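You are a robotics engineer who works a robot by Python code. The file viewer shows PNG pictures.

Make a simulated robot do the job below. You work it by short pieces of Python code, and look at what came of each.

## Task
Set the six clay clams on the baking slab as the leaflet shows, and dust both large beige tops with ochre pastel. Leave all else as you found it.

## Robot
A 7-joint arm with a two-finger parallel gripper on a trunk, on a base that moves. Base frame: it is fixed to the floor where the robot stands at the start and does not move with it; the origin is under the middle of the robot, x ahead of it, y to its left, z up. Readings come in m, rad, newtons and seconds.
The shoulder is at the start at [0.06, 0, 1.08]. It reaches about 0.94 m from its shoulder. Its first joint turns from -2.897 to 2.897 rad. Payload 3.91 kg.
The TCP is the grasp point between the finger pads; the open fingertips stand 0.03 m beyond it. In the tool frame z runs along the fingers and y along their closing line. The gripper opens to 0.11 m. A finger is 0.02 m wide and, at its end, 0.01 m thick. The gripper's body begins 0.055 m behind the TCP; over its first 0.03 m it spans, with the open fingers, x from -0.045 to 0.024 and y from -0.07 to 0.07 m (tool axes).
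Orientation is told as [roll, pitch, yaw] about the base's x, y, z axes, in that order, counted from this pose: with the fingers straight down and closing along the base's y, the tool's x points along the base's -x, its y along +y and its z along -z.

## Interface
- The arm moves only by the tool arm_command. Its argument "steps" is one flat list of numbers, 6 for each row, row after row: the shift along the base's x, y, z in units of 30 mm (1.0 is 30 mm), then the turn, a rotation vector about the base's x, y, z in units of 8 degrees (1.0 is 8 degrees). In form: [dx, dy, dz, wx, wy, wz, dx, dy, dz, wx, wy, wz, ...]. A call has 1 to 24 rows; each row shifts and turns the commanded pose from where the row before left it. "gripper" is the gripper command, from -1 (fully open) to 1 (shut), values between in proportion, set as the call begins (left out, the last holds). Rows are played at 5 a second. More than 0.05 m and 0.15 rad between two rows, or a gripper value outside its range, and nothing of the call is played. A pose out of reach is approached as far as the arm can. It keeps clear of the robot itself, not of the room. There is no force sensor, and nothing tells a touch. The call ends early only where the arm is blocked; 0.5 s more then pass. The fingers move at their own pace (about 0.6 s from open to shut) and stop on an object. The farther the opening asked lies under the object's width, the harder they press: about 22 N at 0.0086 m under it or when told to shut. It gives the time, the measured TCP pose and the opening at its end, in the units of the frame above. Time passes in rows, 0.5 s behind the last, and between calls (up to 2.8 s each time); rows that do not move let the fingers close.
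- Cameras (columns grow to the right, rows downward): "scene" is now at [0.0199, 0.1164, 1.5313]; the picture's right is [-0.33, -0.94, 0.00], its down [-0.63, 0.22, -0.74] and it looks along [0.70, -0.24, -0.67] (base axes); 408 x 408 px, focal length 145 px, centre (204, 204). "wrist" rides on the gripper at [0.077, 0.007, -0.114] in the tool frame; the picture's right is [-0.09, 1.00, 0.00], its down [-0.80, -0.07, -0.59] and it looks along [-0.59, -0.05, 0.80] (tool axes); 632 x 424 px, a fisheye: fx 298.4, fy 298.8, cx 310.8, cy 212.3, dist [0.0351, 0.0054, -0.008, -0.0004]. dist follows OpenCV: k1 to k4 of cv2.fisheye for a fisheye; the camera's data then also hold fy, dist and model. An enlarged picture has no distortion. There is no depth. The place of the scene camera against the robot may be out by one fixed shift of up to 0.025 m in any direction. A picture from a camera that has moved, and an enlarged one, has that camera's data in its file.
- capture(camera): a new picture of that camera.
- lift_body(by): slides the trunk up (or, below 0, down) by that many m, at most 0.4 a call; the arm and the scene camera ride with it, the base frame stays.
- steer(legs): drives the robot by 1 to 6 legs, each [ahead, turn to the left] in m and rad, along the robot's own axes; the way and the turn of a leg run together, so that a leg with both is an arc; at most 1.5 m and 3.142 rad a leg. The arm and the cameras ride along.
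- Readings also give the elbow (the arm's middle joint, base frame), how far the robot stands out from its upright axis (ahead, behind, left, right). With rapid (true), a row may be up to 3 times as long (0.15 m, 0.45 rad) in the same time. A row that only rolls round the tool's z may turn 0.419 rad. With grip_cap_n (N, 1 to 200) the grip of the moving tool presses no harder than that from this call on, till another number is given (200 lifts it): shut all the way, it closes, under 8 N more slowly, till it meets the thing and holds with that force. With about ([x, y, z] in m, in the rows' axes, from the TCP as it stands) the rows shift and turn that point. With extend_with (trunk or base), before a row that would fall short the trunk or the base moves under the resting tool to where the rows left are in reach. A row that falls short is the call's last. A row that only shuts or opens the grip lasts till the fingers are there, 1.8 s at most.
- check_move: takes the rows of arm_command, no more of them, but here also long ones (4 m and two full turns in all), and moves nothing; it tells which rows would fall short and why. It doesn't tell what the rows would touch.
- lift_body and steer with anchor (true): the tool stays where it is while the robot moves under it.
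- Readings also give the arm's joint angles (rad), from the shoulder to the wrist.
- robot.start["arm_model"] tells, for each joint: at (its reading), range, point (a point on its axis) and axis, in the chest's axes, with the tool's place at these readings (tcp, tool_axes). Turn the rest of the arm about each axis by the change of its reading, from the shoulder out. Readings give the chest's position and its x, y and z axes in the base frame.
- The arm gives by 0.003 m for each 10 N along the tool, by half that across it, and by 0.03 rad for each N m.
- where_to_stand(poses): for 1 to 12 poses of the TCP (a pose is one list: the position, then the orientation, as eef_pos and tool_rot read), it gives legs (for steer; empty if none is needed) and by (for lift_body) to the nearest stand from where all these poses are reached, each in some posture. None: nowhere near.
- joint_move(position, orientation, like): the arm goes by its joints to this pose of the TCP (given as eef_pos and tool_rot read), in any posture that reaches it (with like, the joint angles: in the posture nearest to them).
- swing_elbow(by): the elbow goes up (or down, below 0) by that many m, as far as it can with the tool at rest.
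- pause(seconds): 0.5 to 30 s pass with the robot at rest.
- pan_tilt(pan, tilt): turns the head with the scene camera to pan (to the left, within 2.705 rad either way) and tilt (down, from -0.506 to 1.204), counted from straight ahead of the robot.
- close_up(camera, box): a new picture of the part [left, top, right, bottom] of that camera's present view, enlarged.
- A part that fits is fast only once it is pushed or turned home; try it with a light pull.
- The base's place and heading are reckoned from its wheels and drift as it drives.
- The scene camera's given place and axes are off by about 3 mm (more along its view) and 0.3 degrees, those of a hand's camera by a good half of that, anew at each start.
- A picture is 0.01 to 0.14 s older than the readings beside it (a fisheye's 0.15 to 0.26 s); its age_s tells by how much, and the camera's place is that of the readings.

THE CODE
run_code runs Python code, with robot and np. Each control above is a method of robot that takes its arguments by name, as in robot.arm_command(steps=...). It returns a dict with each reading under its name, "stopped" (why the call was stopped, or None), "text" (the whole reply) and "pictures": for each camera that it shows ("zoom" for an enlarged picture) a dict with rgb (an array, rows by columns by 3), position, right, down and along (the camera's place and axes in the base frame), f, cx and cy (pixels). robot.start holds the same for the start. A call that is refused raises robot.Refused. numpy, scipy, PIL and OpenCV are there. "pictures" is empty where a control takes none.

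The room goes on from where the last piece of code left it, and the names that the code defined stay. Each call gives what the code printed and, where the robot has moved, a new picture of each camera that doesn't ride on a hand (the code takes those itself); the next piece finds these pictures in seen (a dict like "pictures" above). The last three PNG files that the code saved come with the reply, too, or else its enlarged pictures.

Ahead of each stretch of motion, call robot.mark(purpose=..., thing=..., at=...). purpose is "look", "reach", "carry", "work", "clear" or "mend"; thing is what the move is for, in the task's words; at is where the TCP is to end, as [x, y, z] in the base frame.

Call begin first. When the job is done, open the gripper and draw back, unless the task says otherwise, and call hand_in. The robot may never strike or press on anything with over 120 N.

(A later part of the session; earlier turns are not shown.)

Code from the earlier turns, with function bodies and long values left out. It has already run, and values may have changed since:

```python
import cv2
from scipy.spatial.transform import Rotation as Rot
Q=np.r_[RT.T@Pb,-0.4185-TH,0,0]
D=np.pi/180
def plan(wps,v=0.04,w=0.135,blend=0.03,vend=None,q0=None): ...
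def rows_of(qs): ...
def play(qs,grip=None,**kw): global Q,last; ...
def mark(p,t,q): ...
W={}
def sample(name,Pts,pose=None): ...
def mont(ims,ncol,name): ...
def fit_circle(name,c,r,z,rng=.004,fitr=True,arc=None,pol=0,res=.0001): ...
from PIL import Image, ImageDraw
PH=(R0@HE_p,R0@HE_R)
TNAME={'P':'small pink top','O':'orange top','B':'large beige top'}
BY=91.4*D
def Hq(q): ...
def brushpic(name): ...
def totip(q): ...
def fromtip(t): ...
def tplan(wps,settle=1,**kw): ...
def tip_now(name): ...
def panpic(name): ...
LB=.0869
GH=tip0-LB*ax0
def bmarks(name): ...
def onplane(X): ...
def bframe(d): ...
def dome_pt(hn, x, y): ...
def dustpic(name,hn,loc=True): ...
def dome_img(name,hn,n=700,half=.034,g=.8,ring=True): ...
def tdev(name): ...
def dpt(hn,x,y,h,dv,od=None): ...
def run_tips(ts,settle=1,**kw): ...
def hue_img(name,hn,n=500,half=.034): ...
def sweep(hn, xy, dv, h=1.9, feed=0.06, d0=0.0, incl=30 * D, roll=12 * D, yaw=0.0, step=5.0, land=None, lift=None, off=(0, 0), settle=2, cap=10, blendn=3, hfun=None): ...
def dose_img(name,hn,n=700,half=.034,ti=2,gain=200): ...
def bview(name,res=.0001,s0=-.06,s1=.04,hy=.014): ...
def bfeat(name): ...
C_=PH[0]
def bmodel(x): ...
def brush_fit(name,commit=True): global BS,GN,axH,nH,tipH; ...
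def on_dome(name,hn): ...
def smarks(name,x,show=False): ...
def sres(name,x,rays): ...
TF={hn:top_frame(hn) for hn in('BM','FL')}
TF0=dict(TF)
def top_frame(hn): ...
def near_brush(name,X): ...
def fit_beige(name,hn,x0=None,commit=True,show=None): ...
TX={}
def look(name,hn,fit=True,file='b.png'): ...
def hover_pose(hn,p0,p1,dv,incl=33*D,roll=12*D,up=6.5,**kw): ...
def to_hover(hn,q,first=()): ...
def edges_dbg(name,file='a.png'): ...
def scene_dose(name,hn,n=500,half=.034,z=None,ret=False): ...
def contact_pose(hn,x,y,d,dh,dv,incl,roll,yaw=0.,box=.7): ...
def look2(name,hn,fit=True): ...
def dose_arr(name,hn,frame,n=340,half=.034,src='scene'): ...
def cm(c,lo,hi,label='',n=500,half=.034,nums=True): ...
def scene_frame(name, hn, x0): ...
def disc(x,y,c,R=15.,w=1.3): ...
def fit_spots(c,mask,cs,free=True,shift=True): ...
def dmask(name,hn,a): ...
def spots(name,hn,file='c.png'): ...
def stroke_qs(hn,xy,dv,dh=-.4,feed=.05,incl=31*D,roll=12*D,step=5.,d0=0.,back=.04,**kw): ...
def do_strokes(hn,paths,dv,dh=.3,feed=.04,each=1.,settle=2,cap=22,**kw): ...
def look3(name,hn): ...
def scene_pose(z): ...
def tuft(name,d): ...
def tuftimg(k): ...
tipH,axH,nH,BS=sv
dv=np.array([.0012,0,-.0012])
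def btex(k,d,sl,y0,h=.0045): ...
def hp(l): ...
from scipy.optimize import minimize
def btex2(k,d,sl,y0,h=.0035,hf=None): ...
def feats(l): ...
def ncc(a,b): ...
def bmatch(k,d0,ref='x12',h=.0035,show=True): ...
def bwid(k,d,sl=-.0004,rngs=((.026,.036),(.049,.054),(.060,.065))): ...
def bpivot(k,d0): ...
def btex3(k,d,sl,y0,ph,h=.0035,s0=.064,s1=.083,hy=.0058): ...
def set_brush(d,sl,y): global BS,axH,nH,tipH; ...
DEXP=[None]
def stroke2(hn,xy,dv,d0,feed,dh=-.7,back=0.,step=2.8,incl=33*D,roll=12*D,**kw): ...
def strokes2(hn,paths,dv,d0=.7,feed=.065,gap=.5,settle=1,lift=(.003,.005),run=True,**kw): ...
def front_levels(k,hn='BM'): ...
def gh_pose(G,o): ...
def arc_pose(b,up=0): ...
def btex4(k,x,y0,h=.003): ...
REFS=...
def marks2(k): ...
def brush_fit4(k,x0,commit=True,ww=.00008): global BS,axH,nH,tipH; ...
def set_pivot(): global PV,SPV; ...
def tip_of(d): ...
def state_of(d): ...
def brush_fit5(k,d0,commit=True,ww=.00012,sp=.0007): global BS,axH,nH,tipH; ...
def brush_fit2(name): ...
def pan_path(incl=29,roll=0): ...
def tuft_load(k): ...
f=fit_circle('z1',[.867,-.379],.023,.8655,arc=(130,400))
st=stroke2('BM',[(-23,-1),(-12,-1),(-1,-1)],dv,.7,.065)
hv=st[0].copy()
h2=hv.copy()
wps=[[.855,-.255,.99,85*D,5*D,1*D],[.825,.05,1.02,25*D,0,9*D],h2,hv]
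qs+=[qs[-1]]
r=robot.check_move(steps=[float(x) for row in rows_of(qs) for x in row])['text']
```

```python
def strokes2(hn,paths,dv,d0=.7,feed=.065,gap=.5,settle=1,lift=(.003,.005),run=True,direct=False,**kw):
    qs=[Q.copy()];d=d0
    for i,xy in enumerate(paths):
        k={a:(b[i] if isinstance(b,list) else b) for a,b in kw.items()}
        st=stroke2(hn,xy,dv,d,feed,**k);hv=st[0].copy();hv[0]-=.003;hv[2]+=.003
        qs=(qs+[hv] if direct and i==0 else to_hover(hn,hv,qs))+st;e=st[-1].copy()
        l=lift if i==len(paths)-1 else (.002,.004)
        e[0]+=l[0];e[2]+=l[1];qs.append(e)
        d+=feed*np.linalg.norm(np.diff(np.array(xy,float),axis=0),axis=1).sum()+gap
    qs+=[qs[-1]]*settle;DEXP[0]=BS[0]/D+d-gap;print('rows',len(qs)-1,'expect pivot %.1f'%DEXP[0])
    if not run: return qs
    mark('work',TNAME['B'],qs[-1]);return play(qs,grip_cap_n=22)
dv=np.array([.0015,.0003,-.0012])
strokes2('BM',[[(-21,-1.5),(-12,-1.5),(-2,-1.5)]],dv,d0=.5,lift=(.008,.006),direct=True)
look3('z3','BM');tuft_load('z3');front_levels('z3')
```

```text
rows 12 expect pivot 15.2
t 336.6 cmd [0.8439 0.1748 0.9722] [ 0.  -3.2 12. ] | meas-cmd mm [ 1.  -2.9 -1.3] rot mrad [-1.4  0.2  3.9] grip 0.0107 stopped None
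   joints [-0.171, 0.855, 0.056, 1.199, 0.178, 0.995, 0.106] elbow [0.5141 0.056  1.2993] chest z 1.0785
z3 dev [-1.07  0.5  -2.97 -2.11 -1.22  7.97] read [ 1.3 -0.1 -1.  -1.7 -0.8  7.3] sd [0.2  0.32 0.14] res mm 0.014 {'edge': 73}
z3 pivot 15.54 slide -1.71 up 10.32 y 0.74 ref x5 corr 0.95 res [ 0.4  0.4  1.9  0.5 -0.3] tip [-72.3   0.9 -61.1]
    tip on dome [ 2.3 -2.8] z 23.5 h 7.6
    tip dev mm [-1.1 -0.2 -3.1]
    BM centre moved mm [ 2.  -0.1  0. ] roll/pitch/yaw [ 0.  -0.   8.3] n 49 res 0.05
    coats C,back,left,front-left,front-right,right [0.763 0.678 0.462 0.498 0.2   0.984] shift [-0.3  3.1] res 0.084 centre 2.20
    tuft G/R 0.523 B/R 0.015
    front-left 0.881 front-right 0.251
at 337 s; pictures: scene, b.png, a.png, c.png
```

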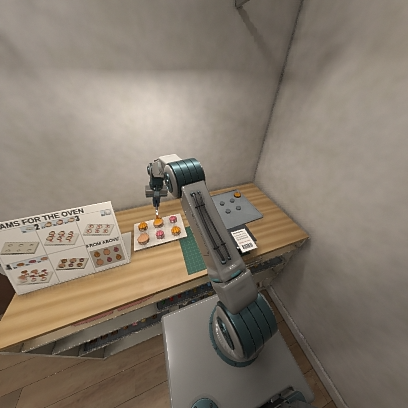

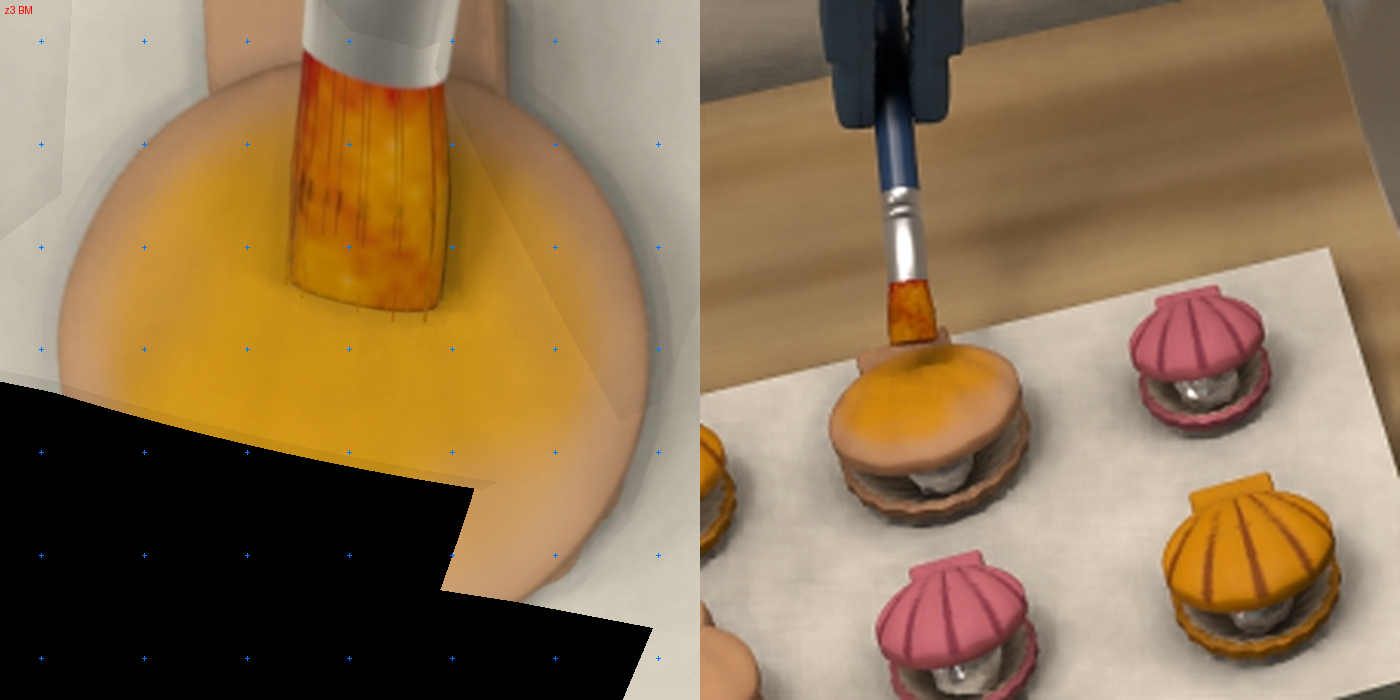

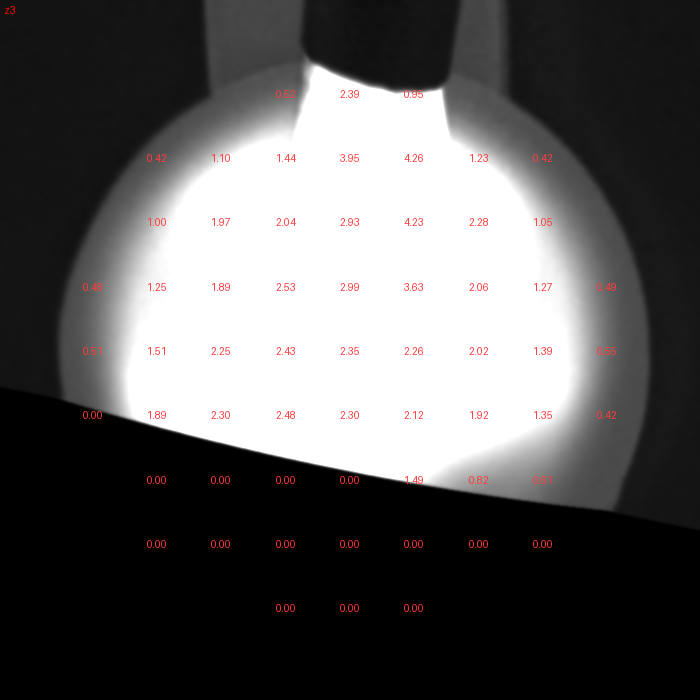

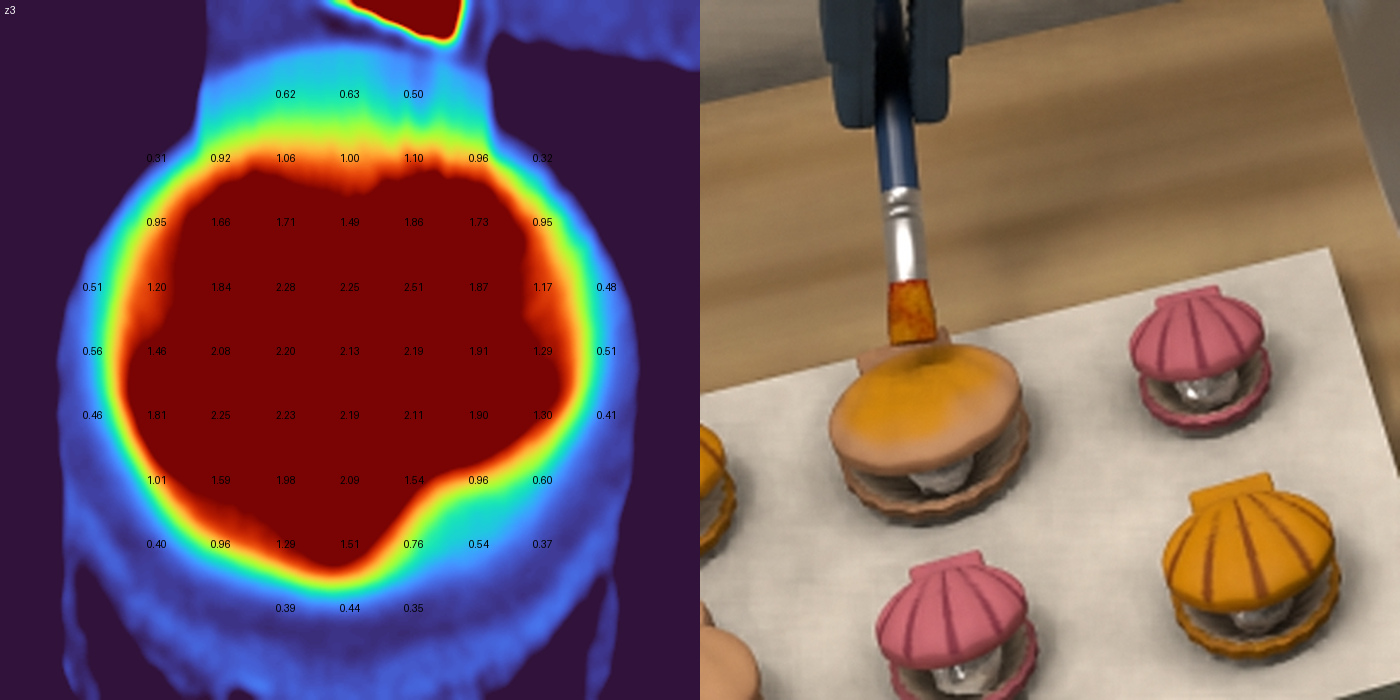

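```python
strokes2('BM',[[(-20,-6.5),(-12,-7),(-3,-7)]],dv,d0=.5,lift=(.006,.007))
look3('z4','BM');tuft_load('z4');front_levels('z4')
```

```text
rows 15 expect pivot 17.1
t 340.1 cmd [0.8409 0.1693 0.9723] [ 0.  -5.1 12. ] | meas-cmd mm [ 1.6 -0.8 -1.5] rot mrad [0.5 2.8 7. ] grip 0.0107 stopped None
   joints [-0.161, 0.826, 0.061, 1.257, 0.182, 0.941, 0.089] elbow [0.5085 0.0516 1.3076] chest z 1.0785
z4 dev [ 0.69  1.35 -0.22  0.29  2.59  9.5 ] read [ 1.5  1.2 -0.3  0.5  3.1  9.5] sd [0.21 0.32 0.16] res mm 0.015 {'edge': 69}
z4 pivot 18.07 slide -1.34 up 10.01 y 0.74 ref x5 corr 0.96 res [ 0.4  0.6  2.4  0.5 -0.7] tip [-73.9   0.9 -58. ]
    tip on dome [-0.5 -7.7] z 26.8 h 11.5
    tip dev mm [ 0.4  0.7 -0. ]
    BM centre moved mm [2.1 0.2 0. ] roll/pitch/yaw [ 0.  -0.   8.5] n 49 res 0.03
    coats C,back,left,front-left,front-right,right [0.735 0.801 0.482 0.068 0.362 1.143] shift [-3.6  3.7] res 0.093 centre 2.21
    tuft G/R 0.519 B/R 0.015
    front-left 0.877 front-right 0.861
at 340 s; pictures: scene, b.png, a.png, c.png
```

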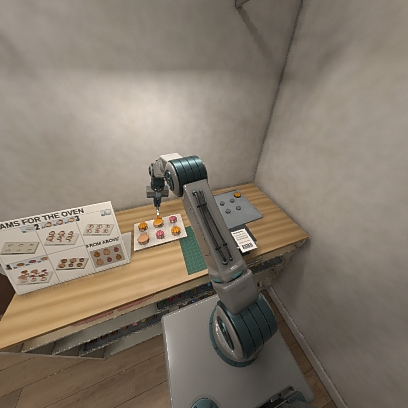

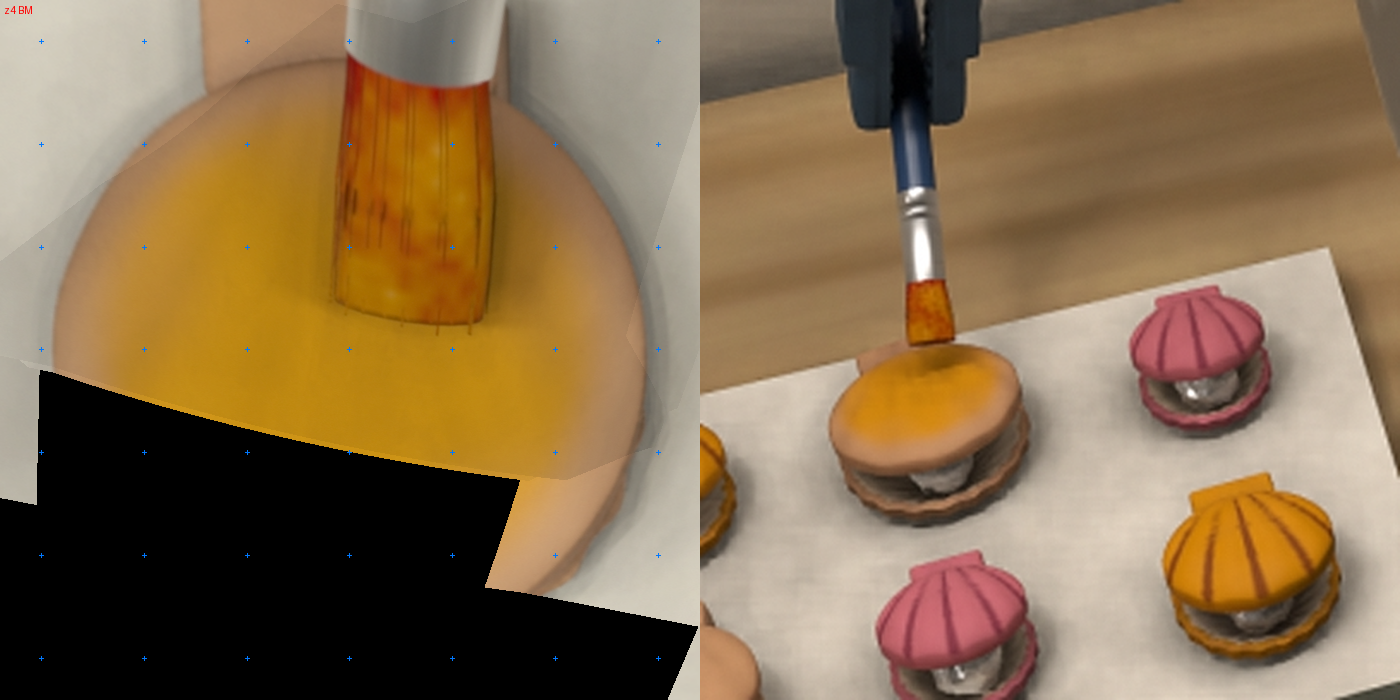

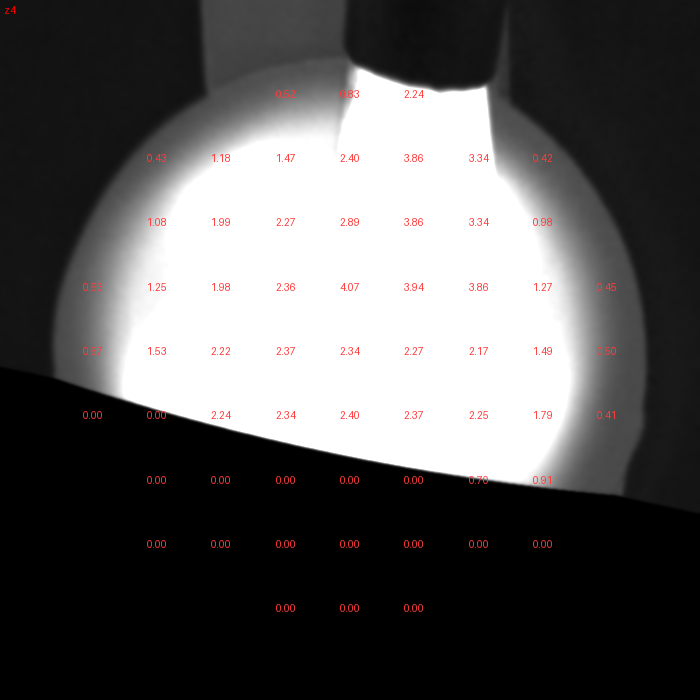

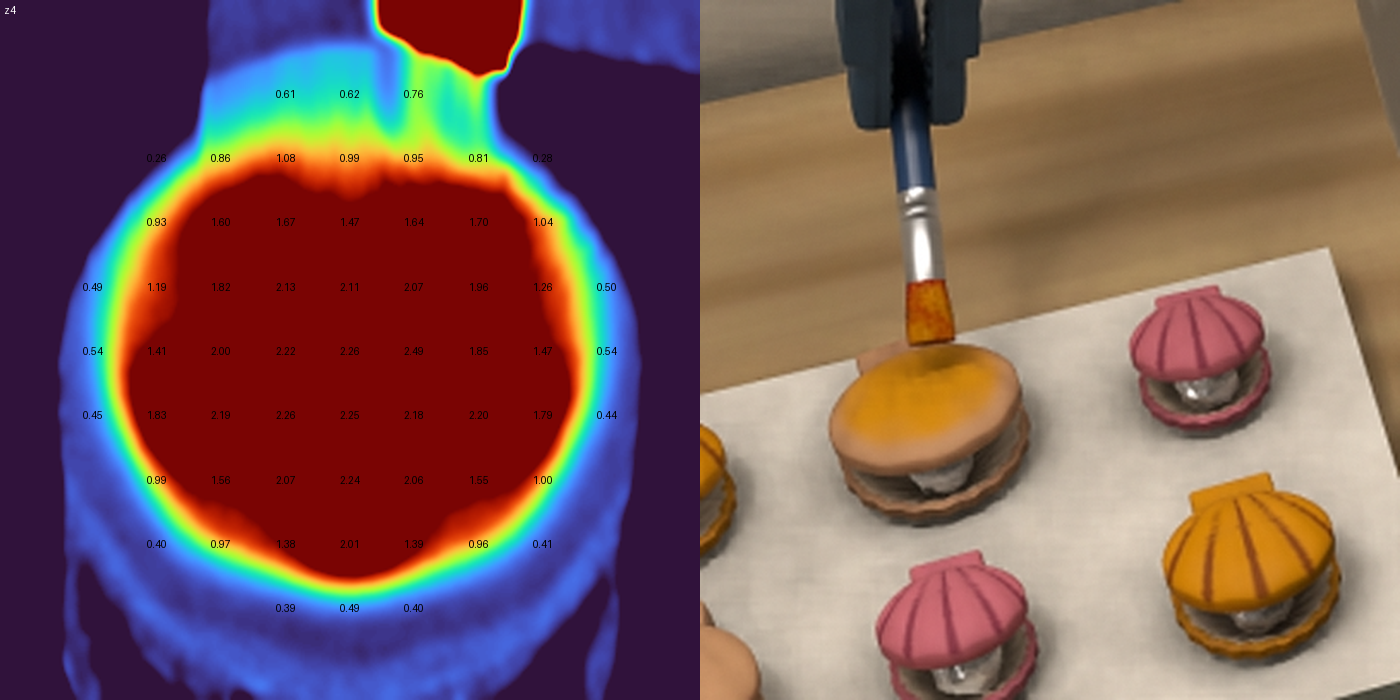

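```python
R1=[(-18,-3),(-9,-4.5),(2,-7),(11,-5.5)];L1=[(x,-y) for x,y in R1]
st=stroke2('FL',R1,dv,.5,.05);hv=st[0].copy();hv[0]-=.003;hv[2]+=.005
t0=totip(Q);b=totip(hv)
qs=tplan([np.r_[t0[0]-.012,t0[1]+.008,.926,t0[3:]],np.r_[b[0]+.004,b[1]-.006,.924,b[3:]],b],v=.03,blend=.015)
for q in qs: print(q[:3].round(3),(q[3:]/D).round(0),'tip',totip(q)[:3].round(3),'maxv',[round((q[:3]+Hq(q)@np.array(p))[1],3) for p in[(0,.07,.055),(0,.1,.085)]])
print(robot.check_move(steps=[float(x) for row in rows_of(qs) for x in row])['text'][:200])
Image.fromarray(W['z4']['rgb']).resize((1264,848),Image.LANCZOS).save('a.png')
z=robot.close_up(camera='scene',box=[100,160,190,250])['pictures']['zoom'];Image.fromarray(z['rgb']).resize((900,900),Image.LANCZOS).save('b.png')
```

```text
[0.841 0.169 0.972] [ 0. -5. 12.] tip [0.772 0.182 0.909] maxv [np.float64(0.226), np.float64(0.249)]
[0.833 0.174 0.983] [ 0. -5. 12.] tip [0.765 0.187 0.92 ] maxv [np.float64(0.231), np.float64(0.255)]
[0.811 0.19  0.989] [ 0. -5. 12.] tip [0.743 0.203 0.926] maxv [np.float64(0.247), np.float64(0.27)]
[0.789 0.207 0.989] [ 0. -6. 12.] tip [0.721 0.22  0.925] maxv [np.float64(0.264), np.float64(0.287)]
[0.766 0.224 0.989] [ 0. -6. 12.] tip [0.699 0.237 0.925] maxv [np.float64(0.281), np.float64(0.304)]
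[0.744 0.24  0.989] [ 0. -6. 12.] tip [0.676 0.253 0.924] maxv [np.float64(0.297), np.float64(0.32)]
[0.727 0.253 0.983] [ 0. -7. 12.] tip [0.66  0.266 0.918] maxv [np.float64(0.31), np.float64(0.333)]
[0.725 0.257 0.973] [ 0. -7. 12.] tip [0.658 0.27  0.908] maxv [np.float64(0.314), np.float64(0.337)]
[0.725 0.257 0.973] [ 0. -7. 12.] tip [0.658 0.27  0.908] maxv [np.float64(0.314), np.float64(0.337)]
every row is in reach
at 340 s; pictures: scene, a.png, b.png
```

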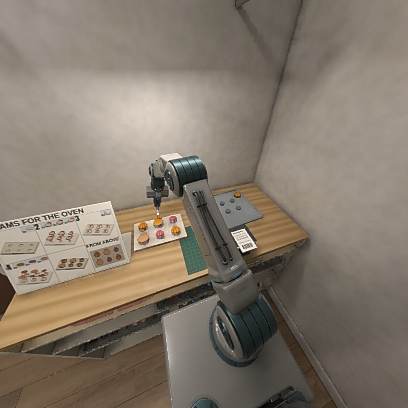

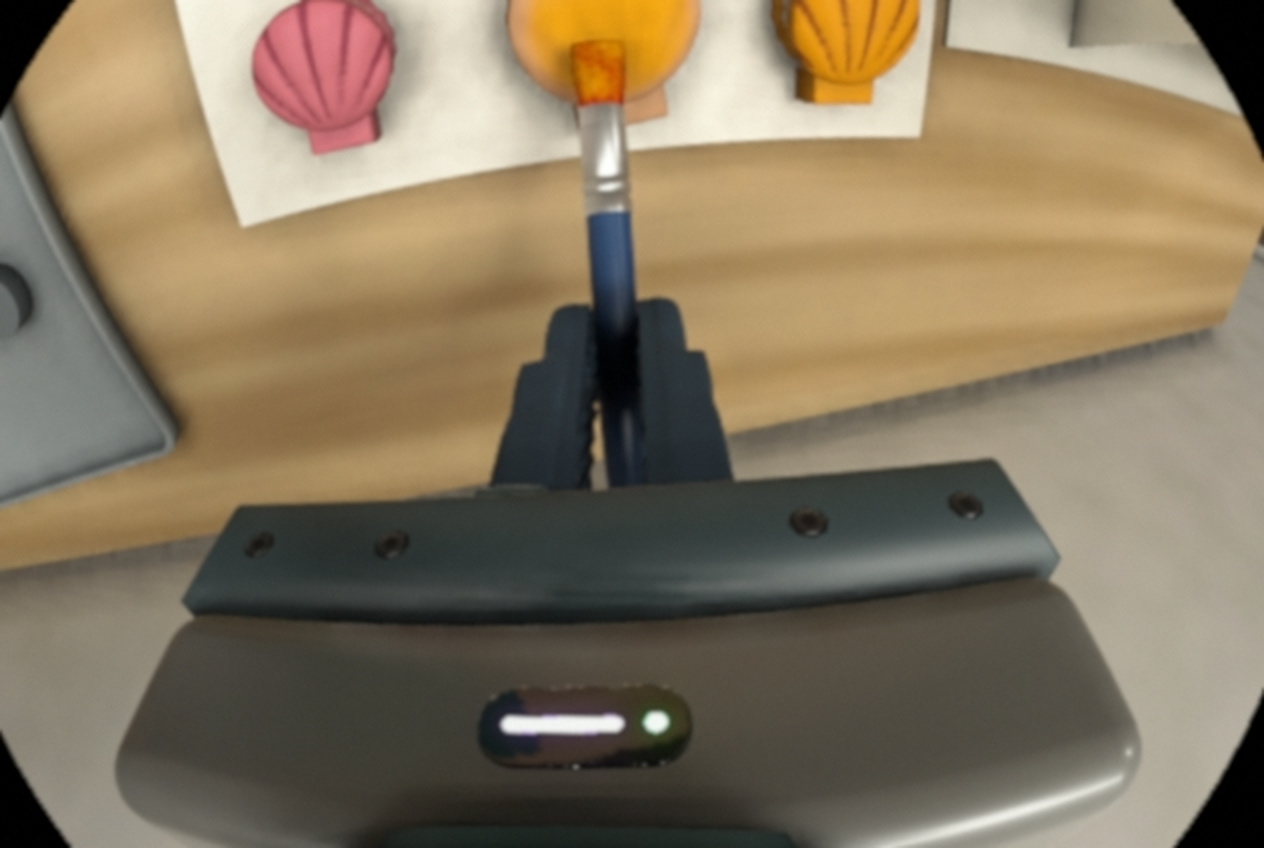

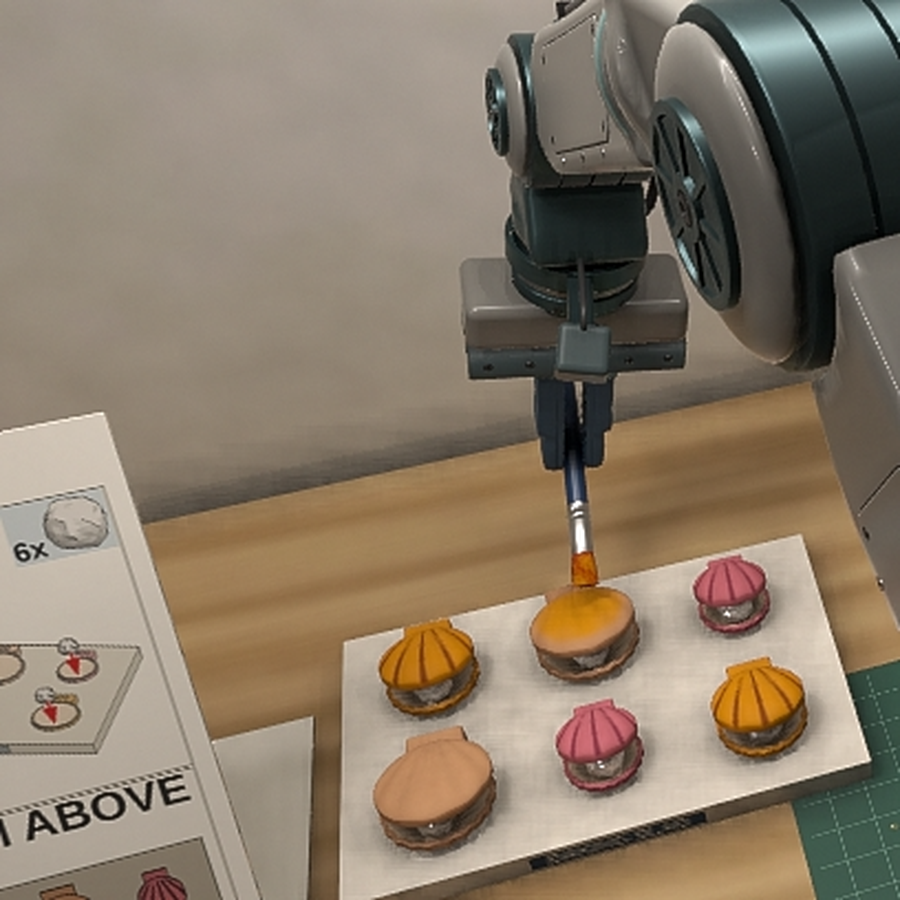

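```python
mark('carry','brush',qs[-1]);play(qs,grip_cap_n=22)
look3('z5','FL');tuft_load('z5');print(TF['FL'])
z=robot.close_up(camera='scene',box=[90,170,180,260])['pictures']['zoom'];Image.fromarray(z['rgb']).resize((900,900),Image.LANCZOS).save('a.png')
```

```text
t 342.0 cmd [0.7246 0.2573 0.9728] [ 0.  -6.6 12. ] | meas-cmd mm [ 1.7 -2.4 -0.4] rot mrad [2.5 5.7 3.3] grip 0.0107 stopped None
   joints [-0.347, 0.611, 0.072, 1.669, 0.18, 0.686, 0.26] elbow [0.4417 0.0913 1.3725] chest z 1.0785
z5 dev [ 0.8   0.12 -0.54  3.48  1.83  7.45] read [ 1.8 -0.4  0.1  3.   5.4  7. ] sd [0.15 0.34 0.22] res mm 0.038 {'edge': 74}
z5 pivot 18.38 slide -1.22 up 9.42 y 0.73 ref x5 corr 0.95 res [ 0.4  0.6 23.5  0.3 -0.8] tip [-73.9   0.9 -58.1]
    tip on dome [-27.2  -3.5] z 19.4 h 12.0
    tip dev mm [ 0.6 -0.2 -0.4]
    FL centre moved mm [ 0.  0. -0.] roll/pitch/yaw [-0.   0.  -0.2] n 59 res 0.06
    coats C,back,left,front-left,front-right,right [ 0.01  -0.001  0.01  -0.008 -0.015  0.012] shift [-0.8 -2.6] res 0.005 centre 3.60
    tuft G/R 0.521 B/R 0.015
(array([0.7133, 0.2736, 0.8768]), array([[ 0.9805,  0.0019,  0.1964],
       [-0.002 ,  1.    , -0.    ],
       [-0.1964, -0.0004,  0.9805]]))
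at 342 s; pictures: scene, b.png, c.png, a.png
```

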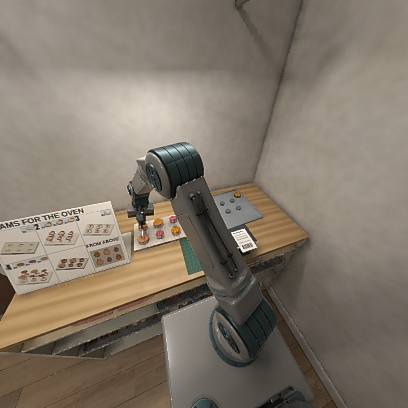

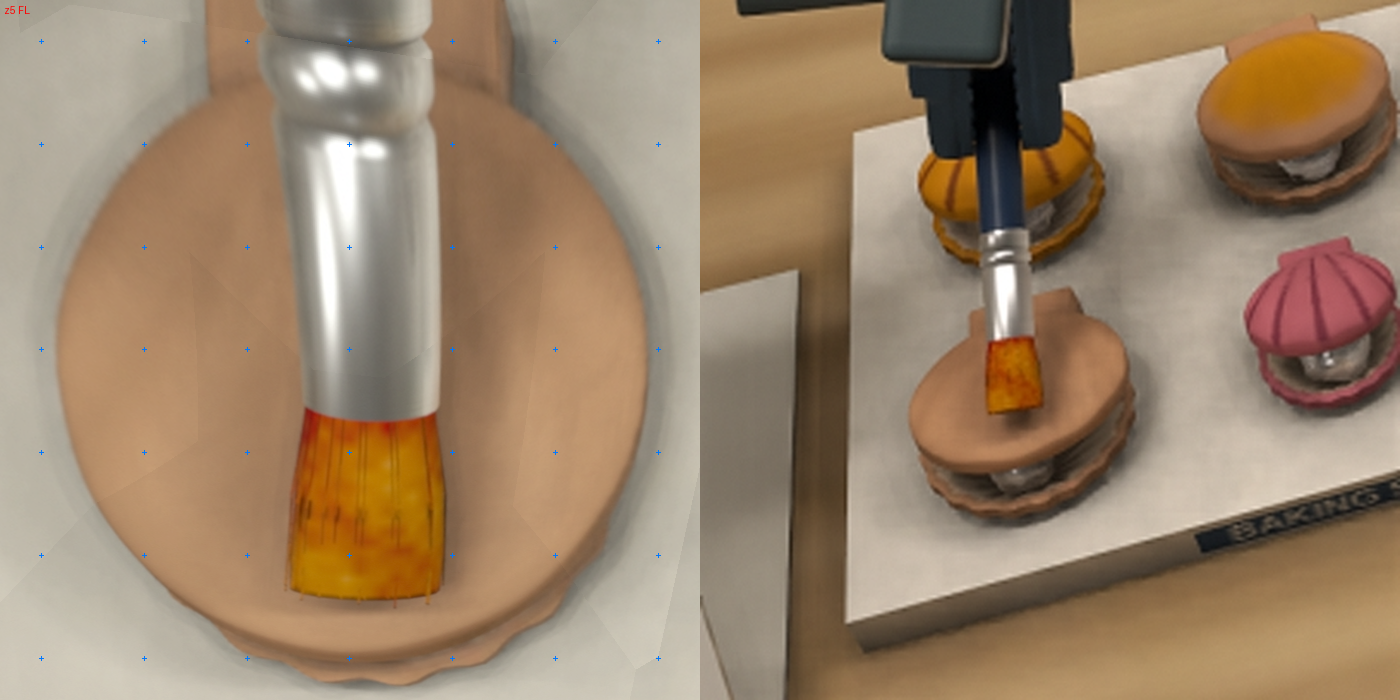

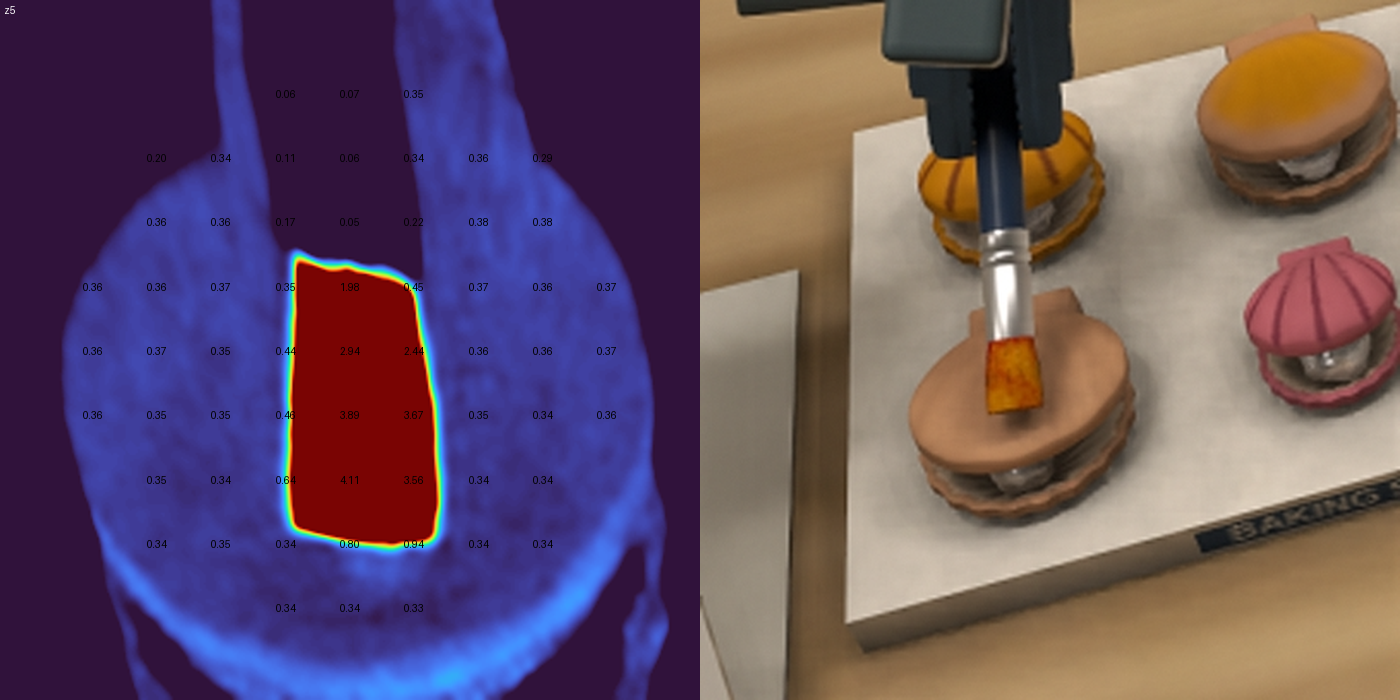

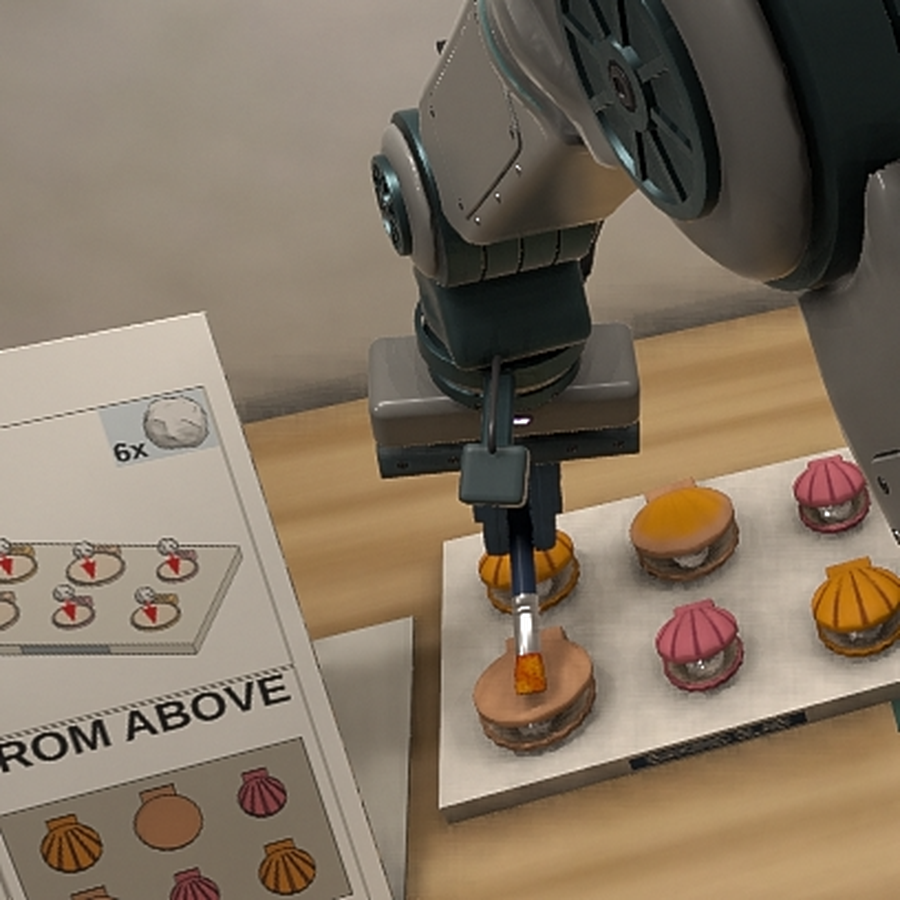

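```python
dv=np.array([.001,0,-.001])
strokes2('FL',[R1],dv,d0=.4,feed=.055,back=-.05,lift=(.004,.005),direct=True)
look3('z6','FL');tuft_load('z6')
```

```text
rows 16 expect pivot 20.4
t 345.4 cmd [0.7649 0.2556 0.9665] [ 0.  -8.4 12. ] | meas-cmd mm [ 1.2 -0.1 -0.5] rot mrad [ 2.5 -0.3  6.4] grip 0.0107 stopped None
   joints [-0.333, 0.688, 0.061, 1.55, 0.164, 0.7, 0.243] elbow [0.4649 0.0935 1.3494] chest z 1.0785
z6 dev [-0.42  0.98 -1.97  1.7  -2.4  11.22] read [ 1.1  1.8  0.2  2.2 -0.  10.7] sd [0.22 0.26 0.18] res mm 0.043 {'edge': 62}
z6 pivot 20.74 slide -1.08 up 9.68 y 1.06 ref x5 corr 0.93 res [-0.3  0.7 -4.7  0.3  0.2] tip [-75.3   1.3 -54.6]
    tip on dome [12.8 -5.1] z 20.5 h 6.7
    tip dev mm [-0.4  0.3 -2.1]
    FL centre moved mm [ 0.2  0.1 -0. ] roll/pitch/yaw [-0.  -0.  -0.1] n 44 res 0.03
    coats C,back,left,front-left,front-right,right [0.127 0.112 0.014 0.139 0.138 0.204] shift [0.3 0.1] res 0.015 centre 0.86
    tuft G/R 0.549 B/R 0.020
at 345 s; pictures: scene, b.png, a.png, c.png
```

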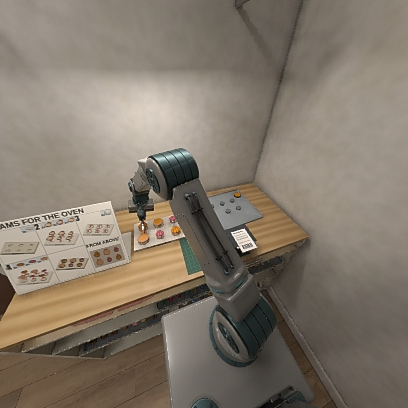

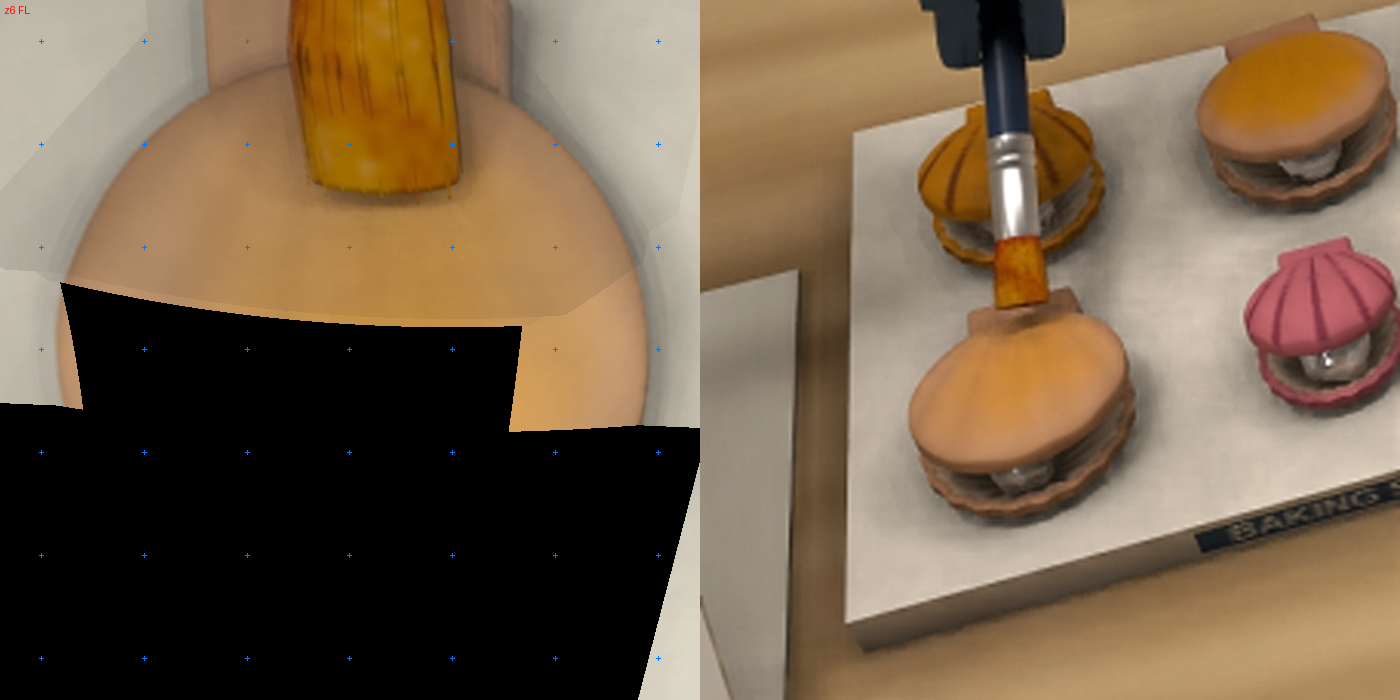

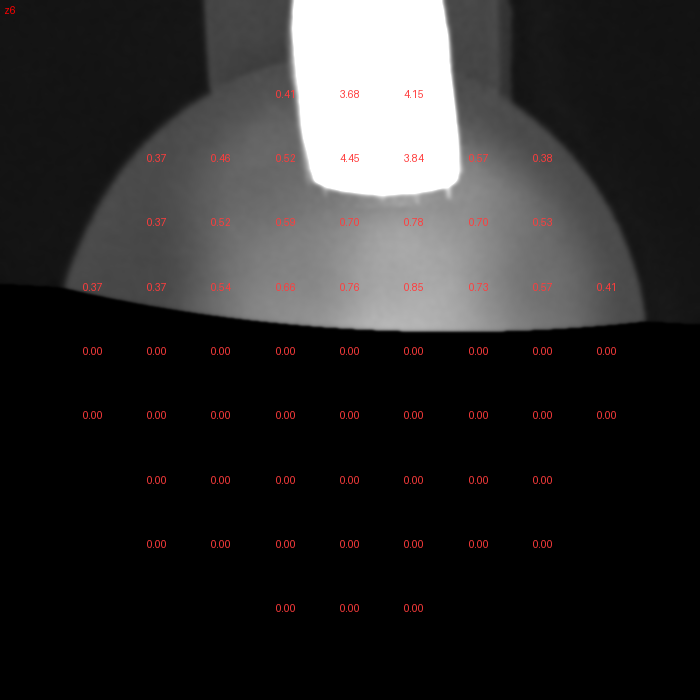

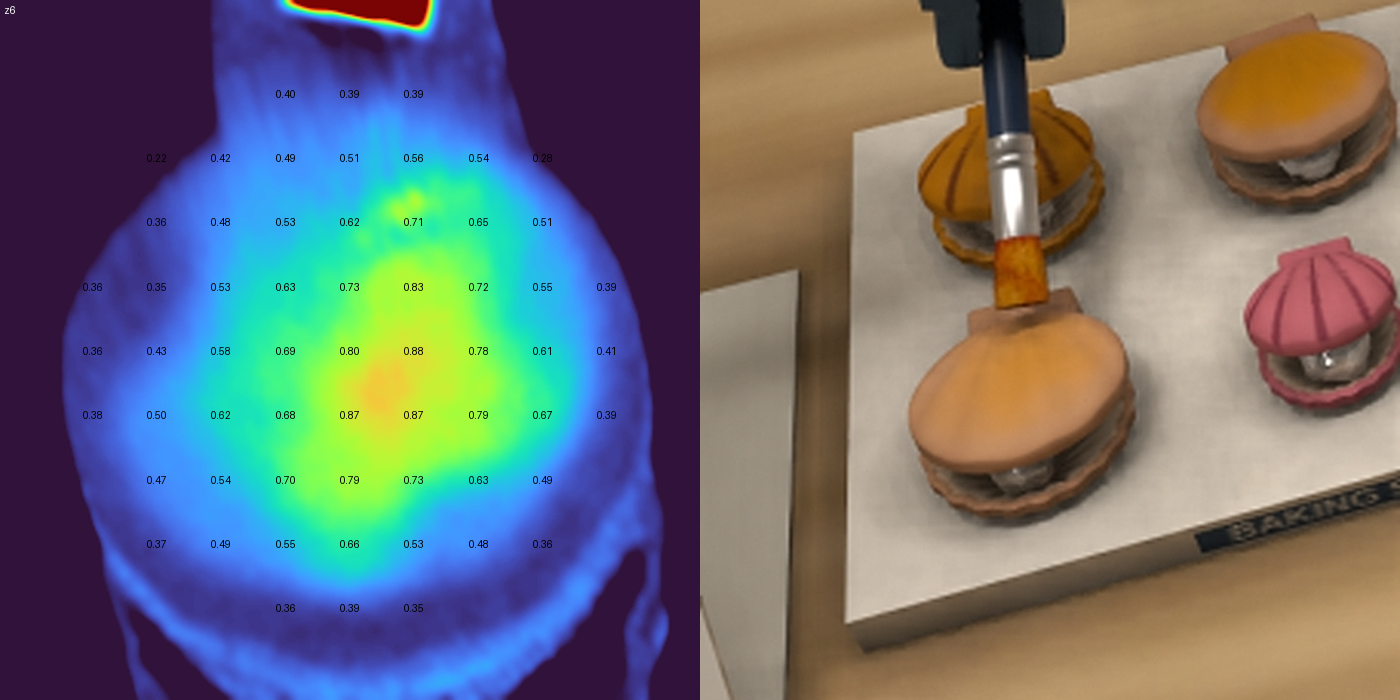

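```python
strokes2('FL',[[(-18,2.5),(-9,4),(2,7),(11,5.5)]],dv,d0=.4,feed=.055,back=-.05,lift=(.004,.005))
look3('z7','FL');tuft_load('z7')
```

```text
rows 20 expect pivot 22.8
t 349.5 cmd [0.7646 0.2675 0.9666] [  0.  -10.8  12. ] | meas-cmd mm [ 0.8 -1.1 -0.3] rot mrad [-1.4  1.1  0.7] grip 0.0107 stopped None
   joints [-0.37, 0.677, 0.045, 1.567, 0.148, 0.648, 0.278] elbow [0.4557 0.0985 1.3548] chest z 1.0785
z7 dev [ 0.63 -0.19 -3.62 -0.26 -1.04  3.74] read [ 0.6  0.8  0.2 -1.3 -0.1  2.4] sd [1.2  0.33 0.27] res mm 0.022 {'edge': 33}
z7 pivot 22.13 slide -1.03 up 9.86 y 1.63 ref x8 corr 0.85 res [-0.6  0.3 -4.6  0.2  0.2] tip [-76.    1.8 -52.4]
    tip on dome [15.4  6. ] z 18.7 h 5.9
    tip dev mm [ 0.6 -0.5 -3.7]
    FL centre moved mm [ 3.7  0.4 -0. ] roll/pitch/yaw [-0.  -0.  -1.4] n 46 res 0.08
    coats C,back,left,front-left,front-right,right [0.192 0.04  0.139 0.176 0.165 0.206] shift [-2.9  0.2] res 0.020 centre 0.95
    tuft G/R 0.581 B/R 0.052
at 350 s; pictures: scene, b.png, a.png, c.png
```

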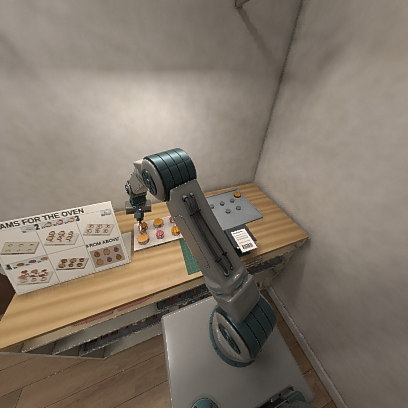

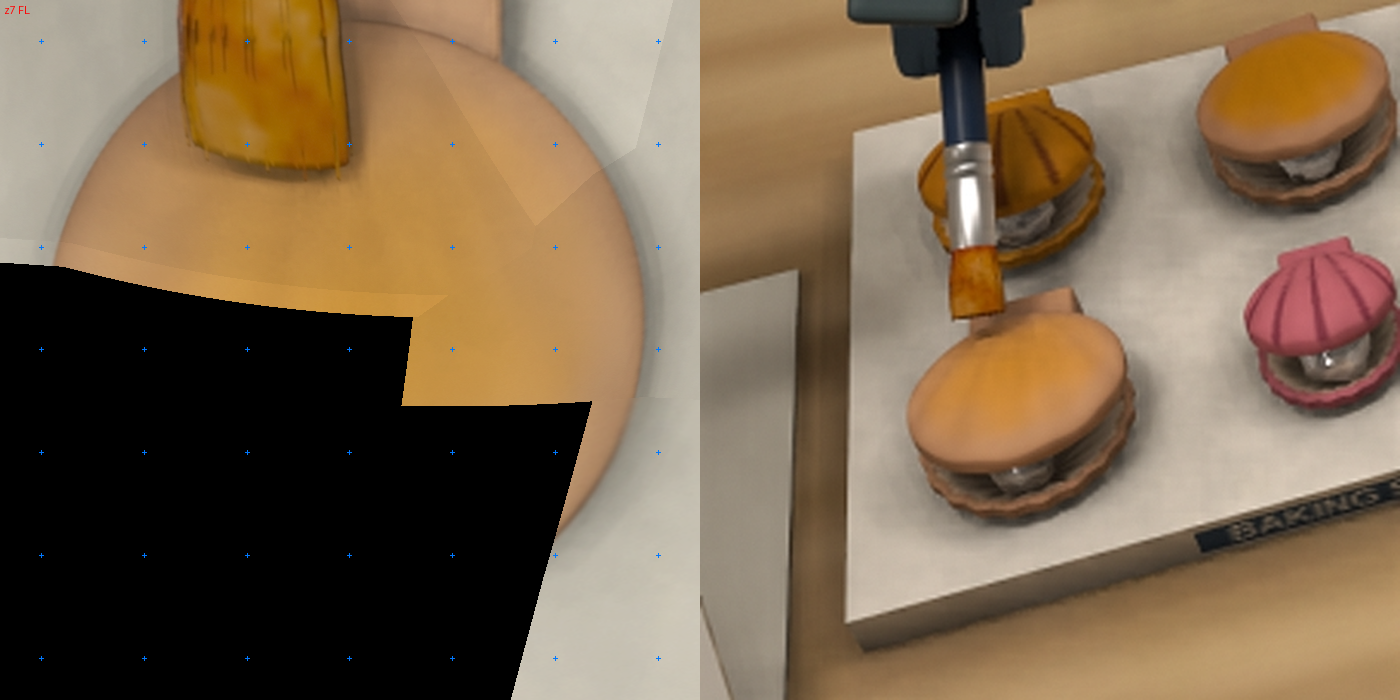

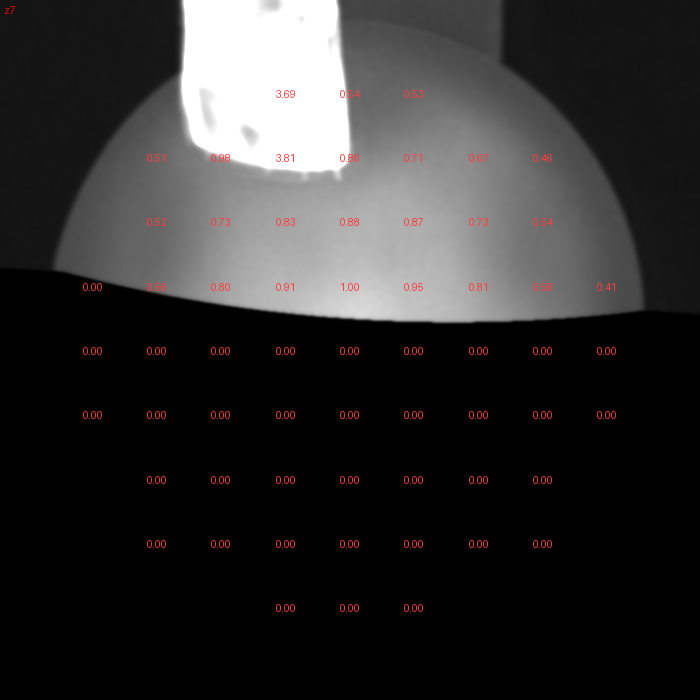

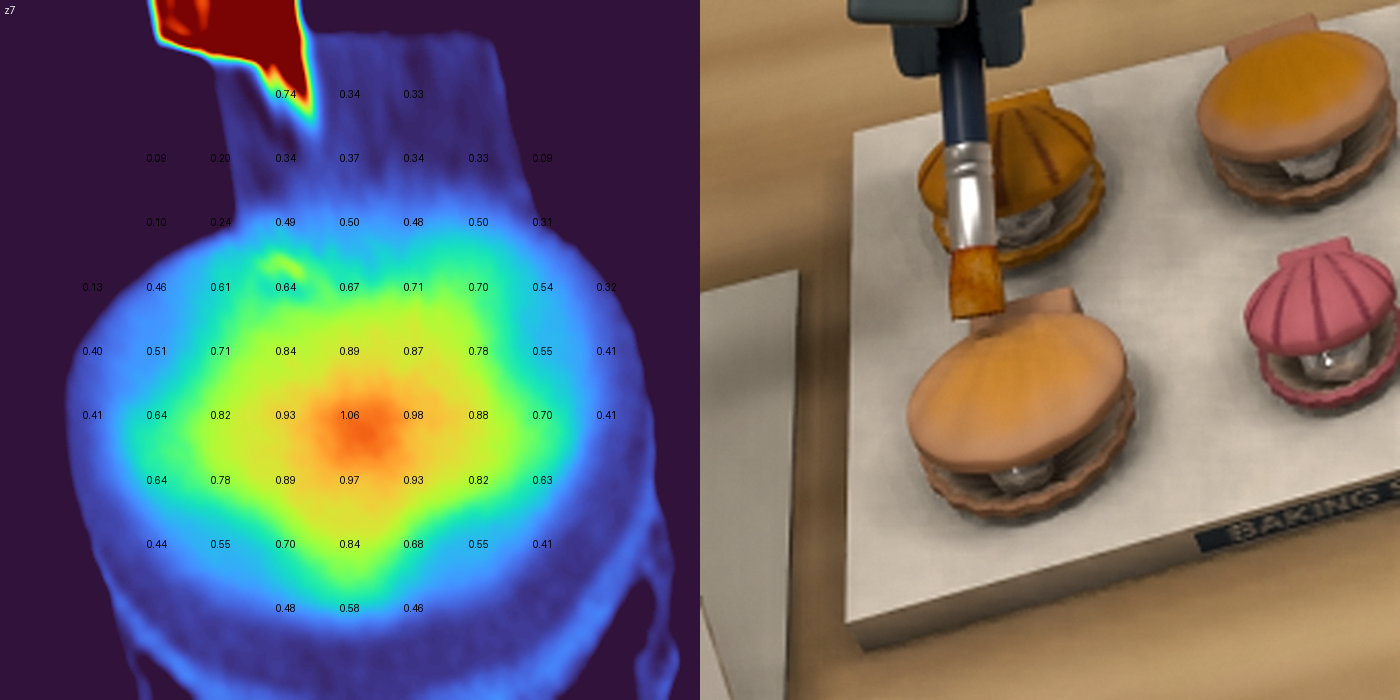

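```python
def tf_make(c,yaw,hn='FL'):
    R=Rot.from_euler('z',yaw).as_matrix()@TF0[hn][1];c0=TF0[hn][0]+TF0[hn][1]@[-.03275,0,0]
    return (c0+np.r_[c,0]-R@[-.03275,0,0],R)
print(TF0['FL'],TX if not callable(TX) else '')
def scene_shift(k,k0,pts,half=.012):
    out=[]
    for P in pts:
        s=np.linspace(-half,half,121);X,Y=np.meshgrid(s,s,indexing='ij');G=np.array(P)+np.stack([X,Y,0*X],-1);A=[]
        for n in(k0,k):
            W['_s']=dict(W[n]['scene']);W['_s']['tiles']=[];a=sample('_s',G,W[n]['spose']).astype(np.float32)+4;A.append(np.log(a[...,0]/a[...,2]).clip(0,.6))
        w=np.eye(2,3,dtype=np.float32);_,w=cv2.findTransformECC(A[0],A[1],w,cv2.MOTION_TRANSLATION,(3,80,1e-5),None,5);out.append(w[::-1,2]*2*half/120*1e3)
    return np.array(out).round(2)
import cv2
PT=[(.672,.2736+.026,.884),(.672,.2736-.026,.884),(.713,.262,.881)]
print(scene_shift('z6','z5',PT));print(scene_shift('z7','z5',PT))
TF['FL']=tf_make([.0003,.0006],-1*D);print(TF['FL']);spots('z7','FL')
```

```text
(array([0.7132, 0.2737, 0.8769]), array([[ 0.9805, -0.0019,  0.1963],
       [ 0.0019,  1.    ,  0.0004],
       [-0.1963, -0.0001,  0.9805]])) {'BM': array([ 0.0021,  0.0002,  0.    ,  0.0001, -0.0004,  0.1489]), 'FL': array([ 0.0037,  0.0004, -0.    , -0.0001, -0.0006, -0.024 ])}
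[[-0.08 -0.01]
 [ 0.13  0.03]
 [-0.42 -0.09]]
[[-0.08  0.12]
 [ 0.27  0.09]
 [ 0.31  0.39]]
(array([0.7135, 0.2738, 0.8769]), array([[ 0.9804,  0.0155,  0.1963],
       [-0.0153,  0.9999, -0.003 ],
       [-0.1963, -0.0001,  0.9805]]))
    coats C,back,left,front-left,front-right,right [0.171 0.095 0.153 0.177 0.17  0.215] shift [0.2 0. ] res 0.020 centre 1.05
at 350 s; pictures: c.png
```

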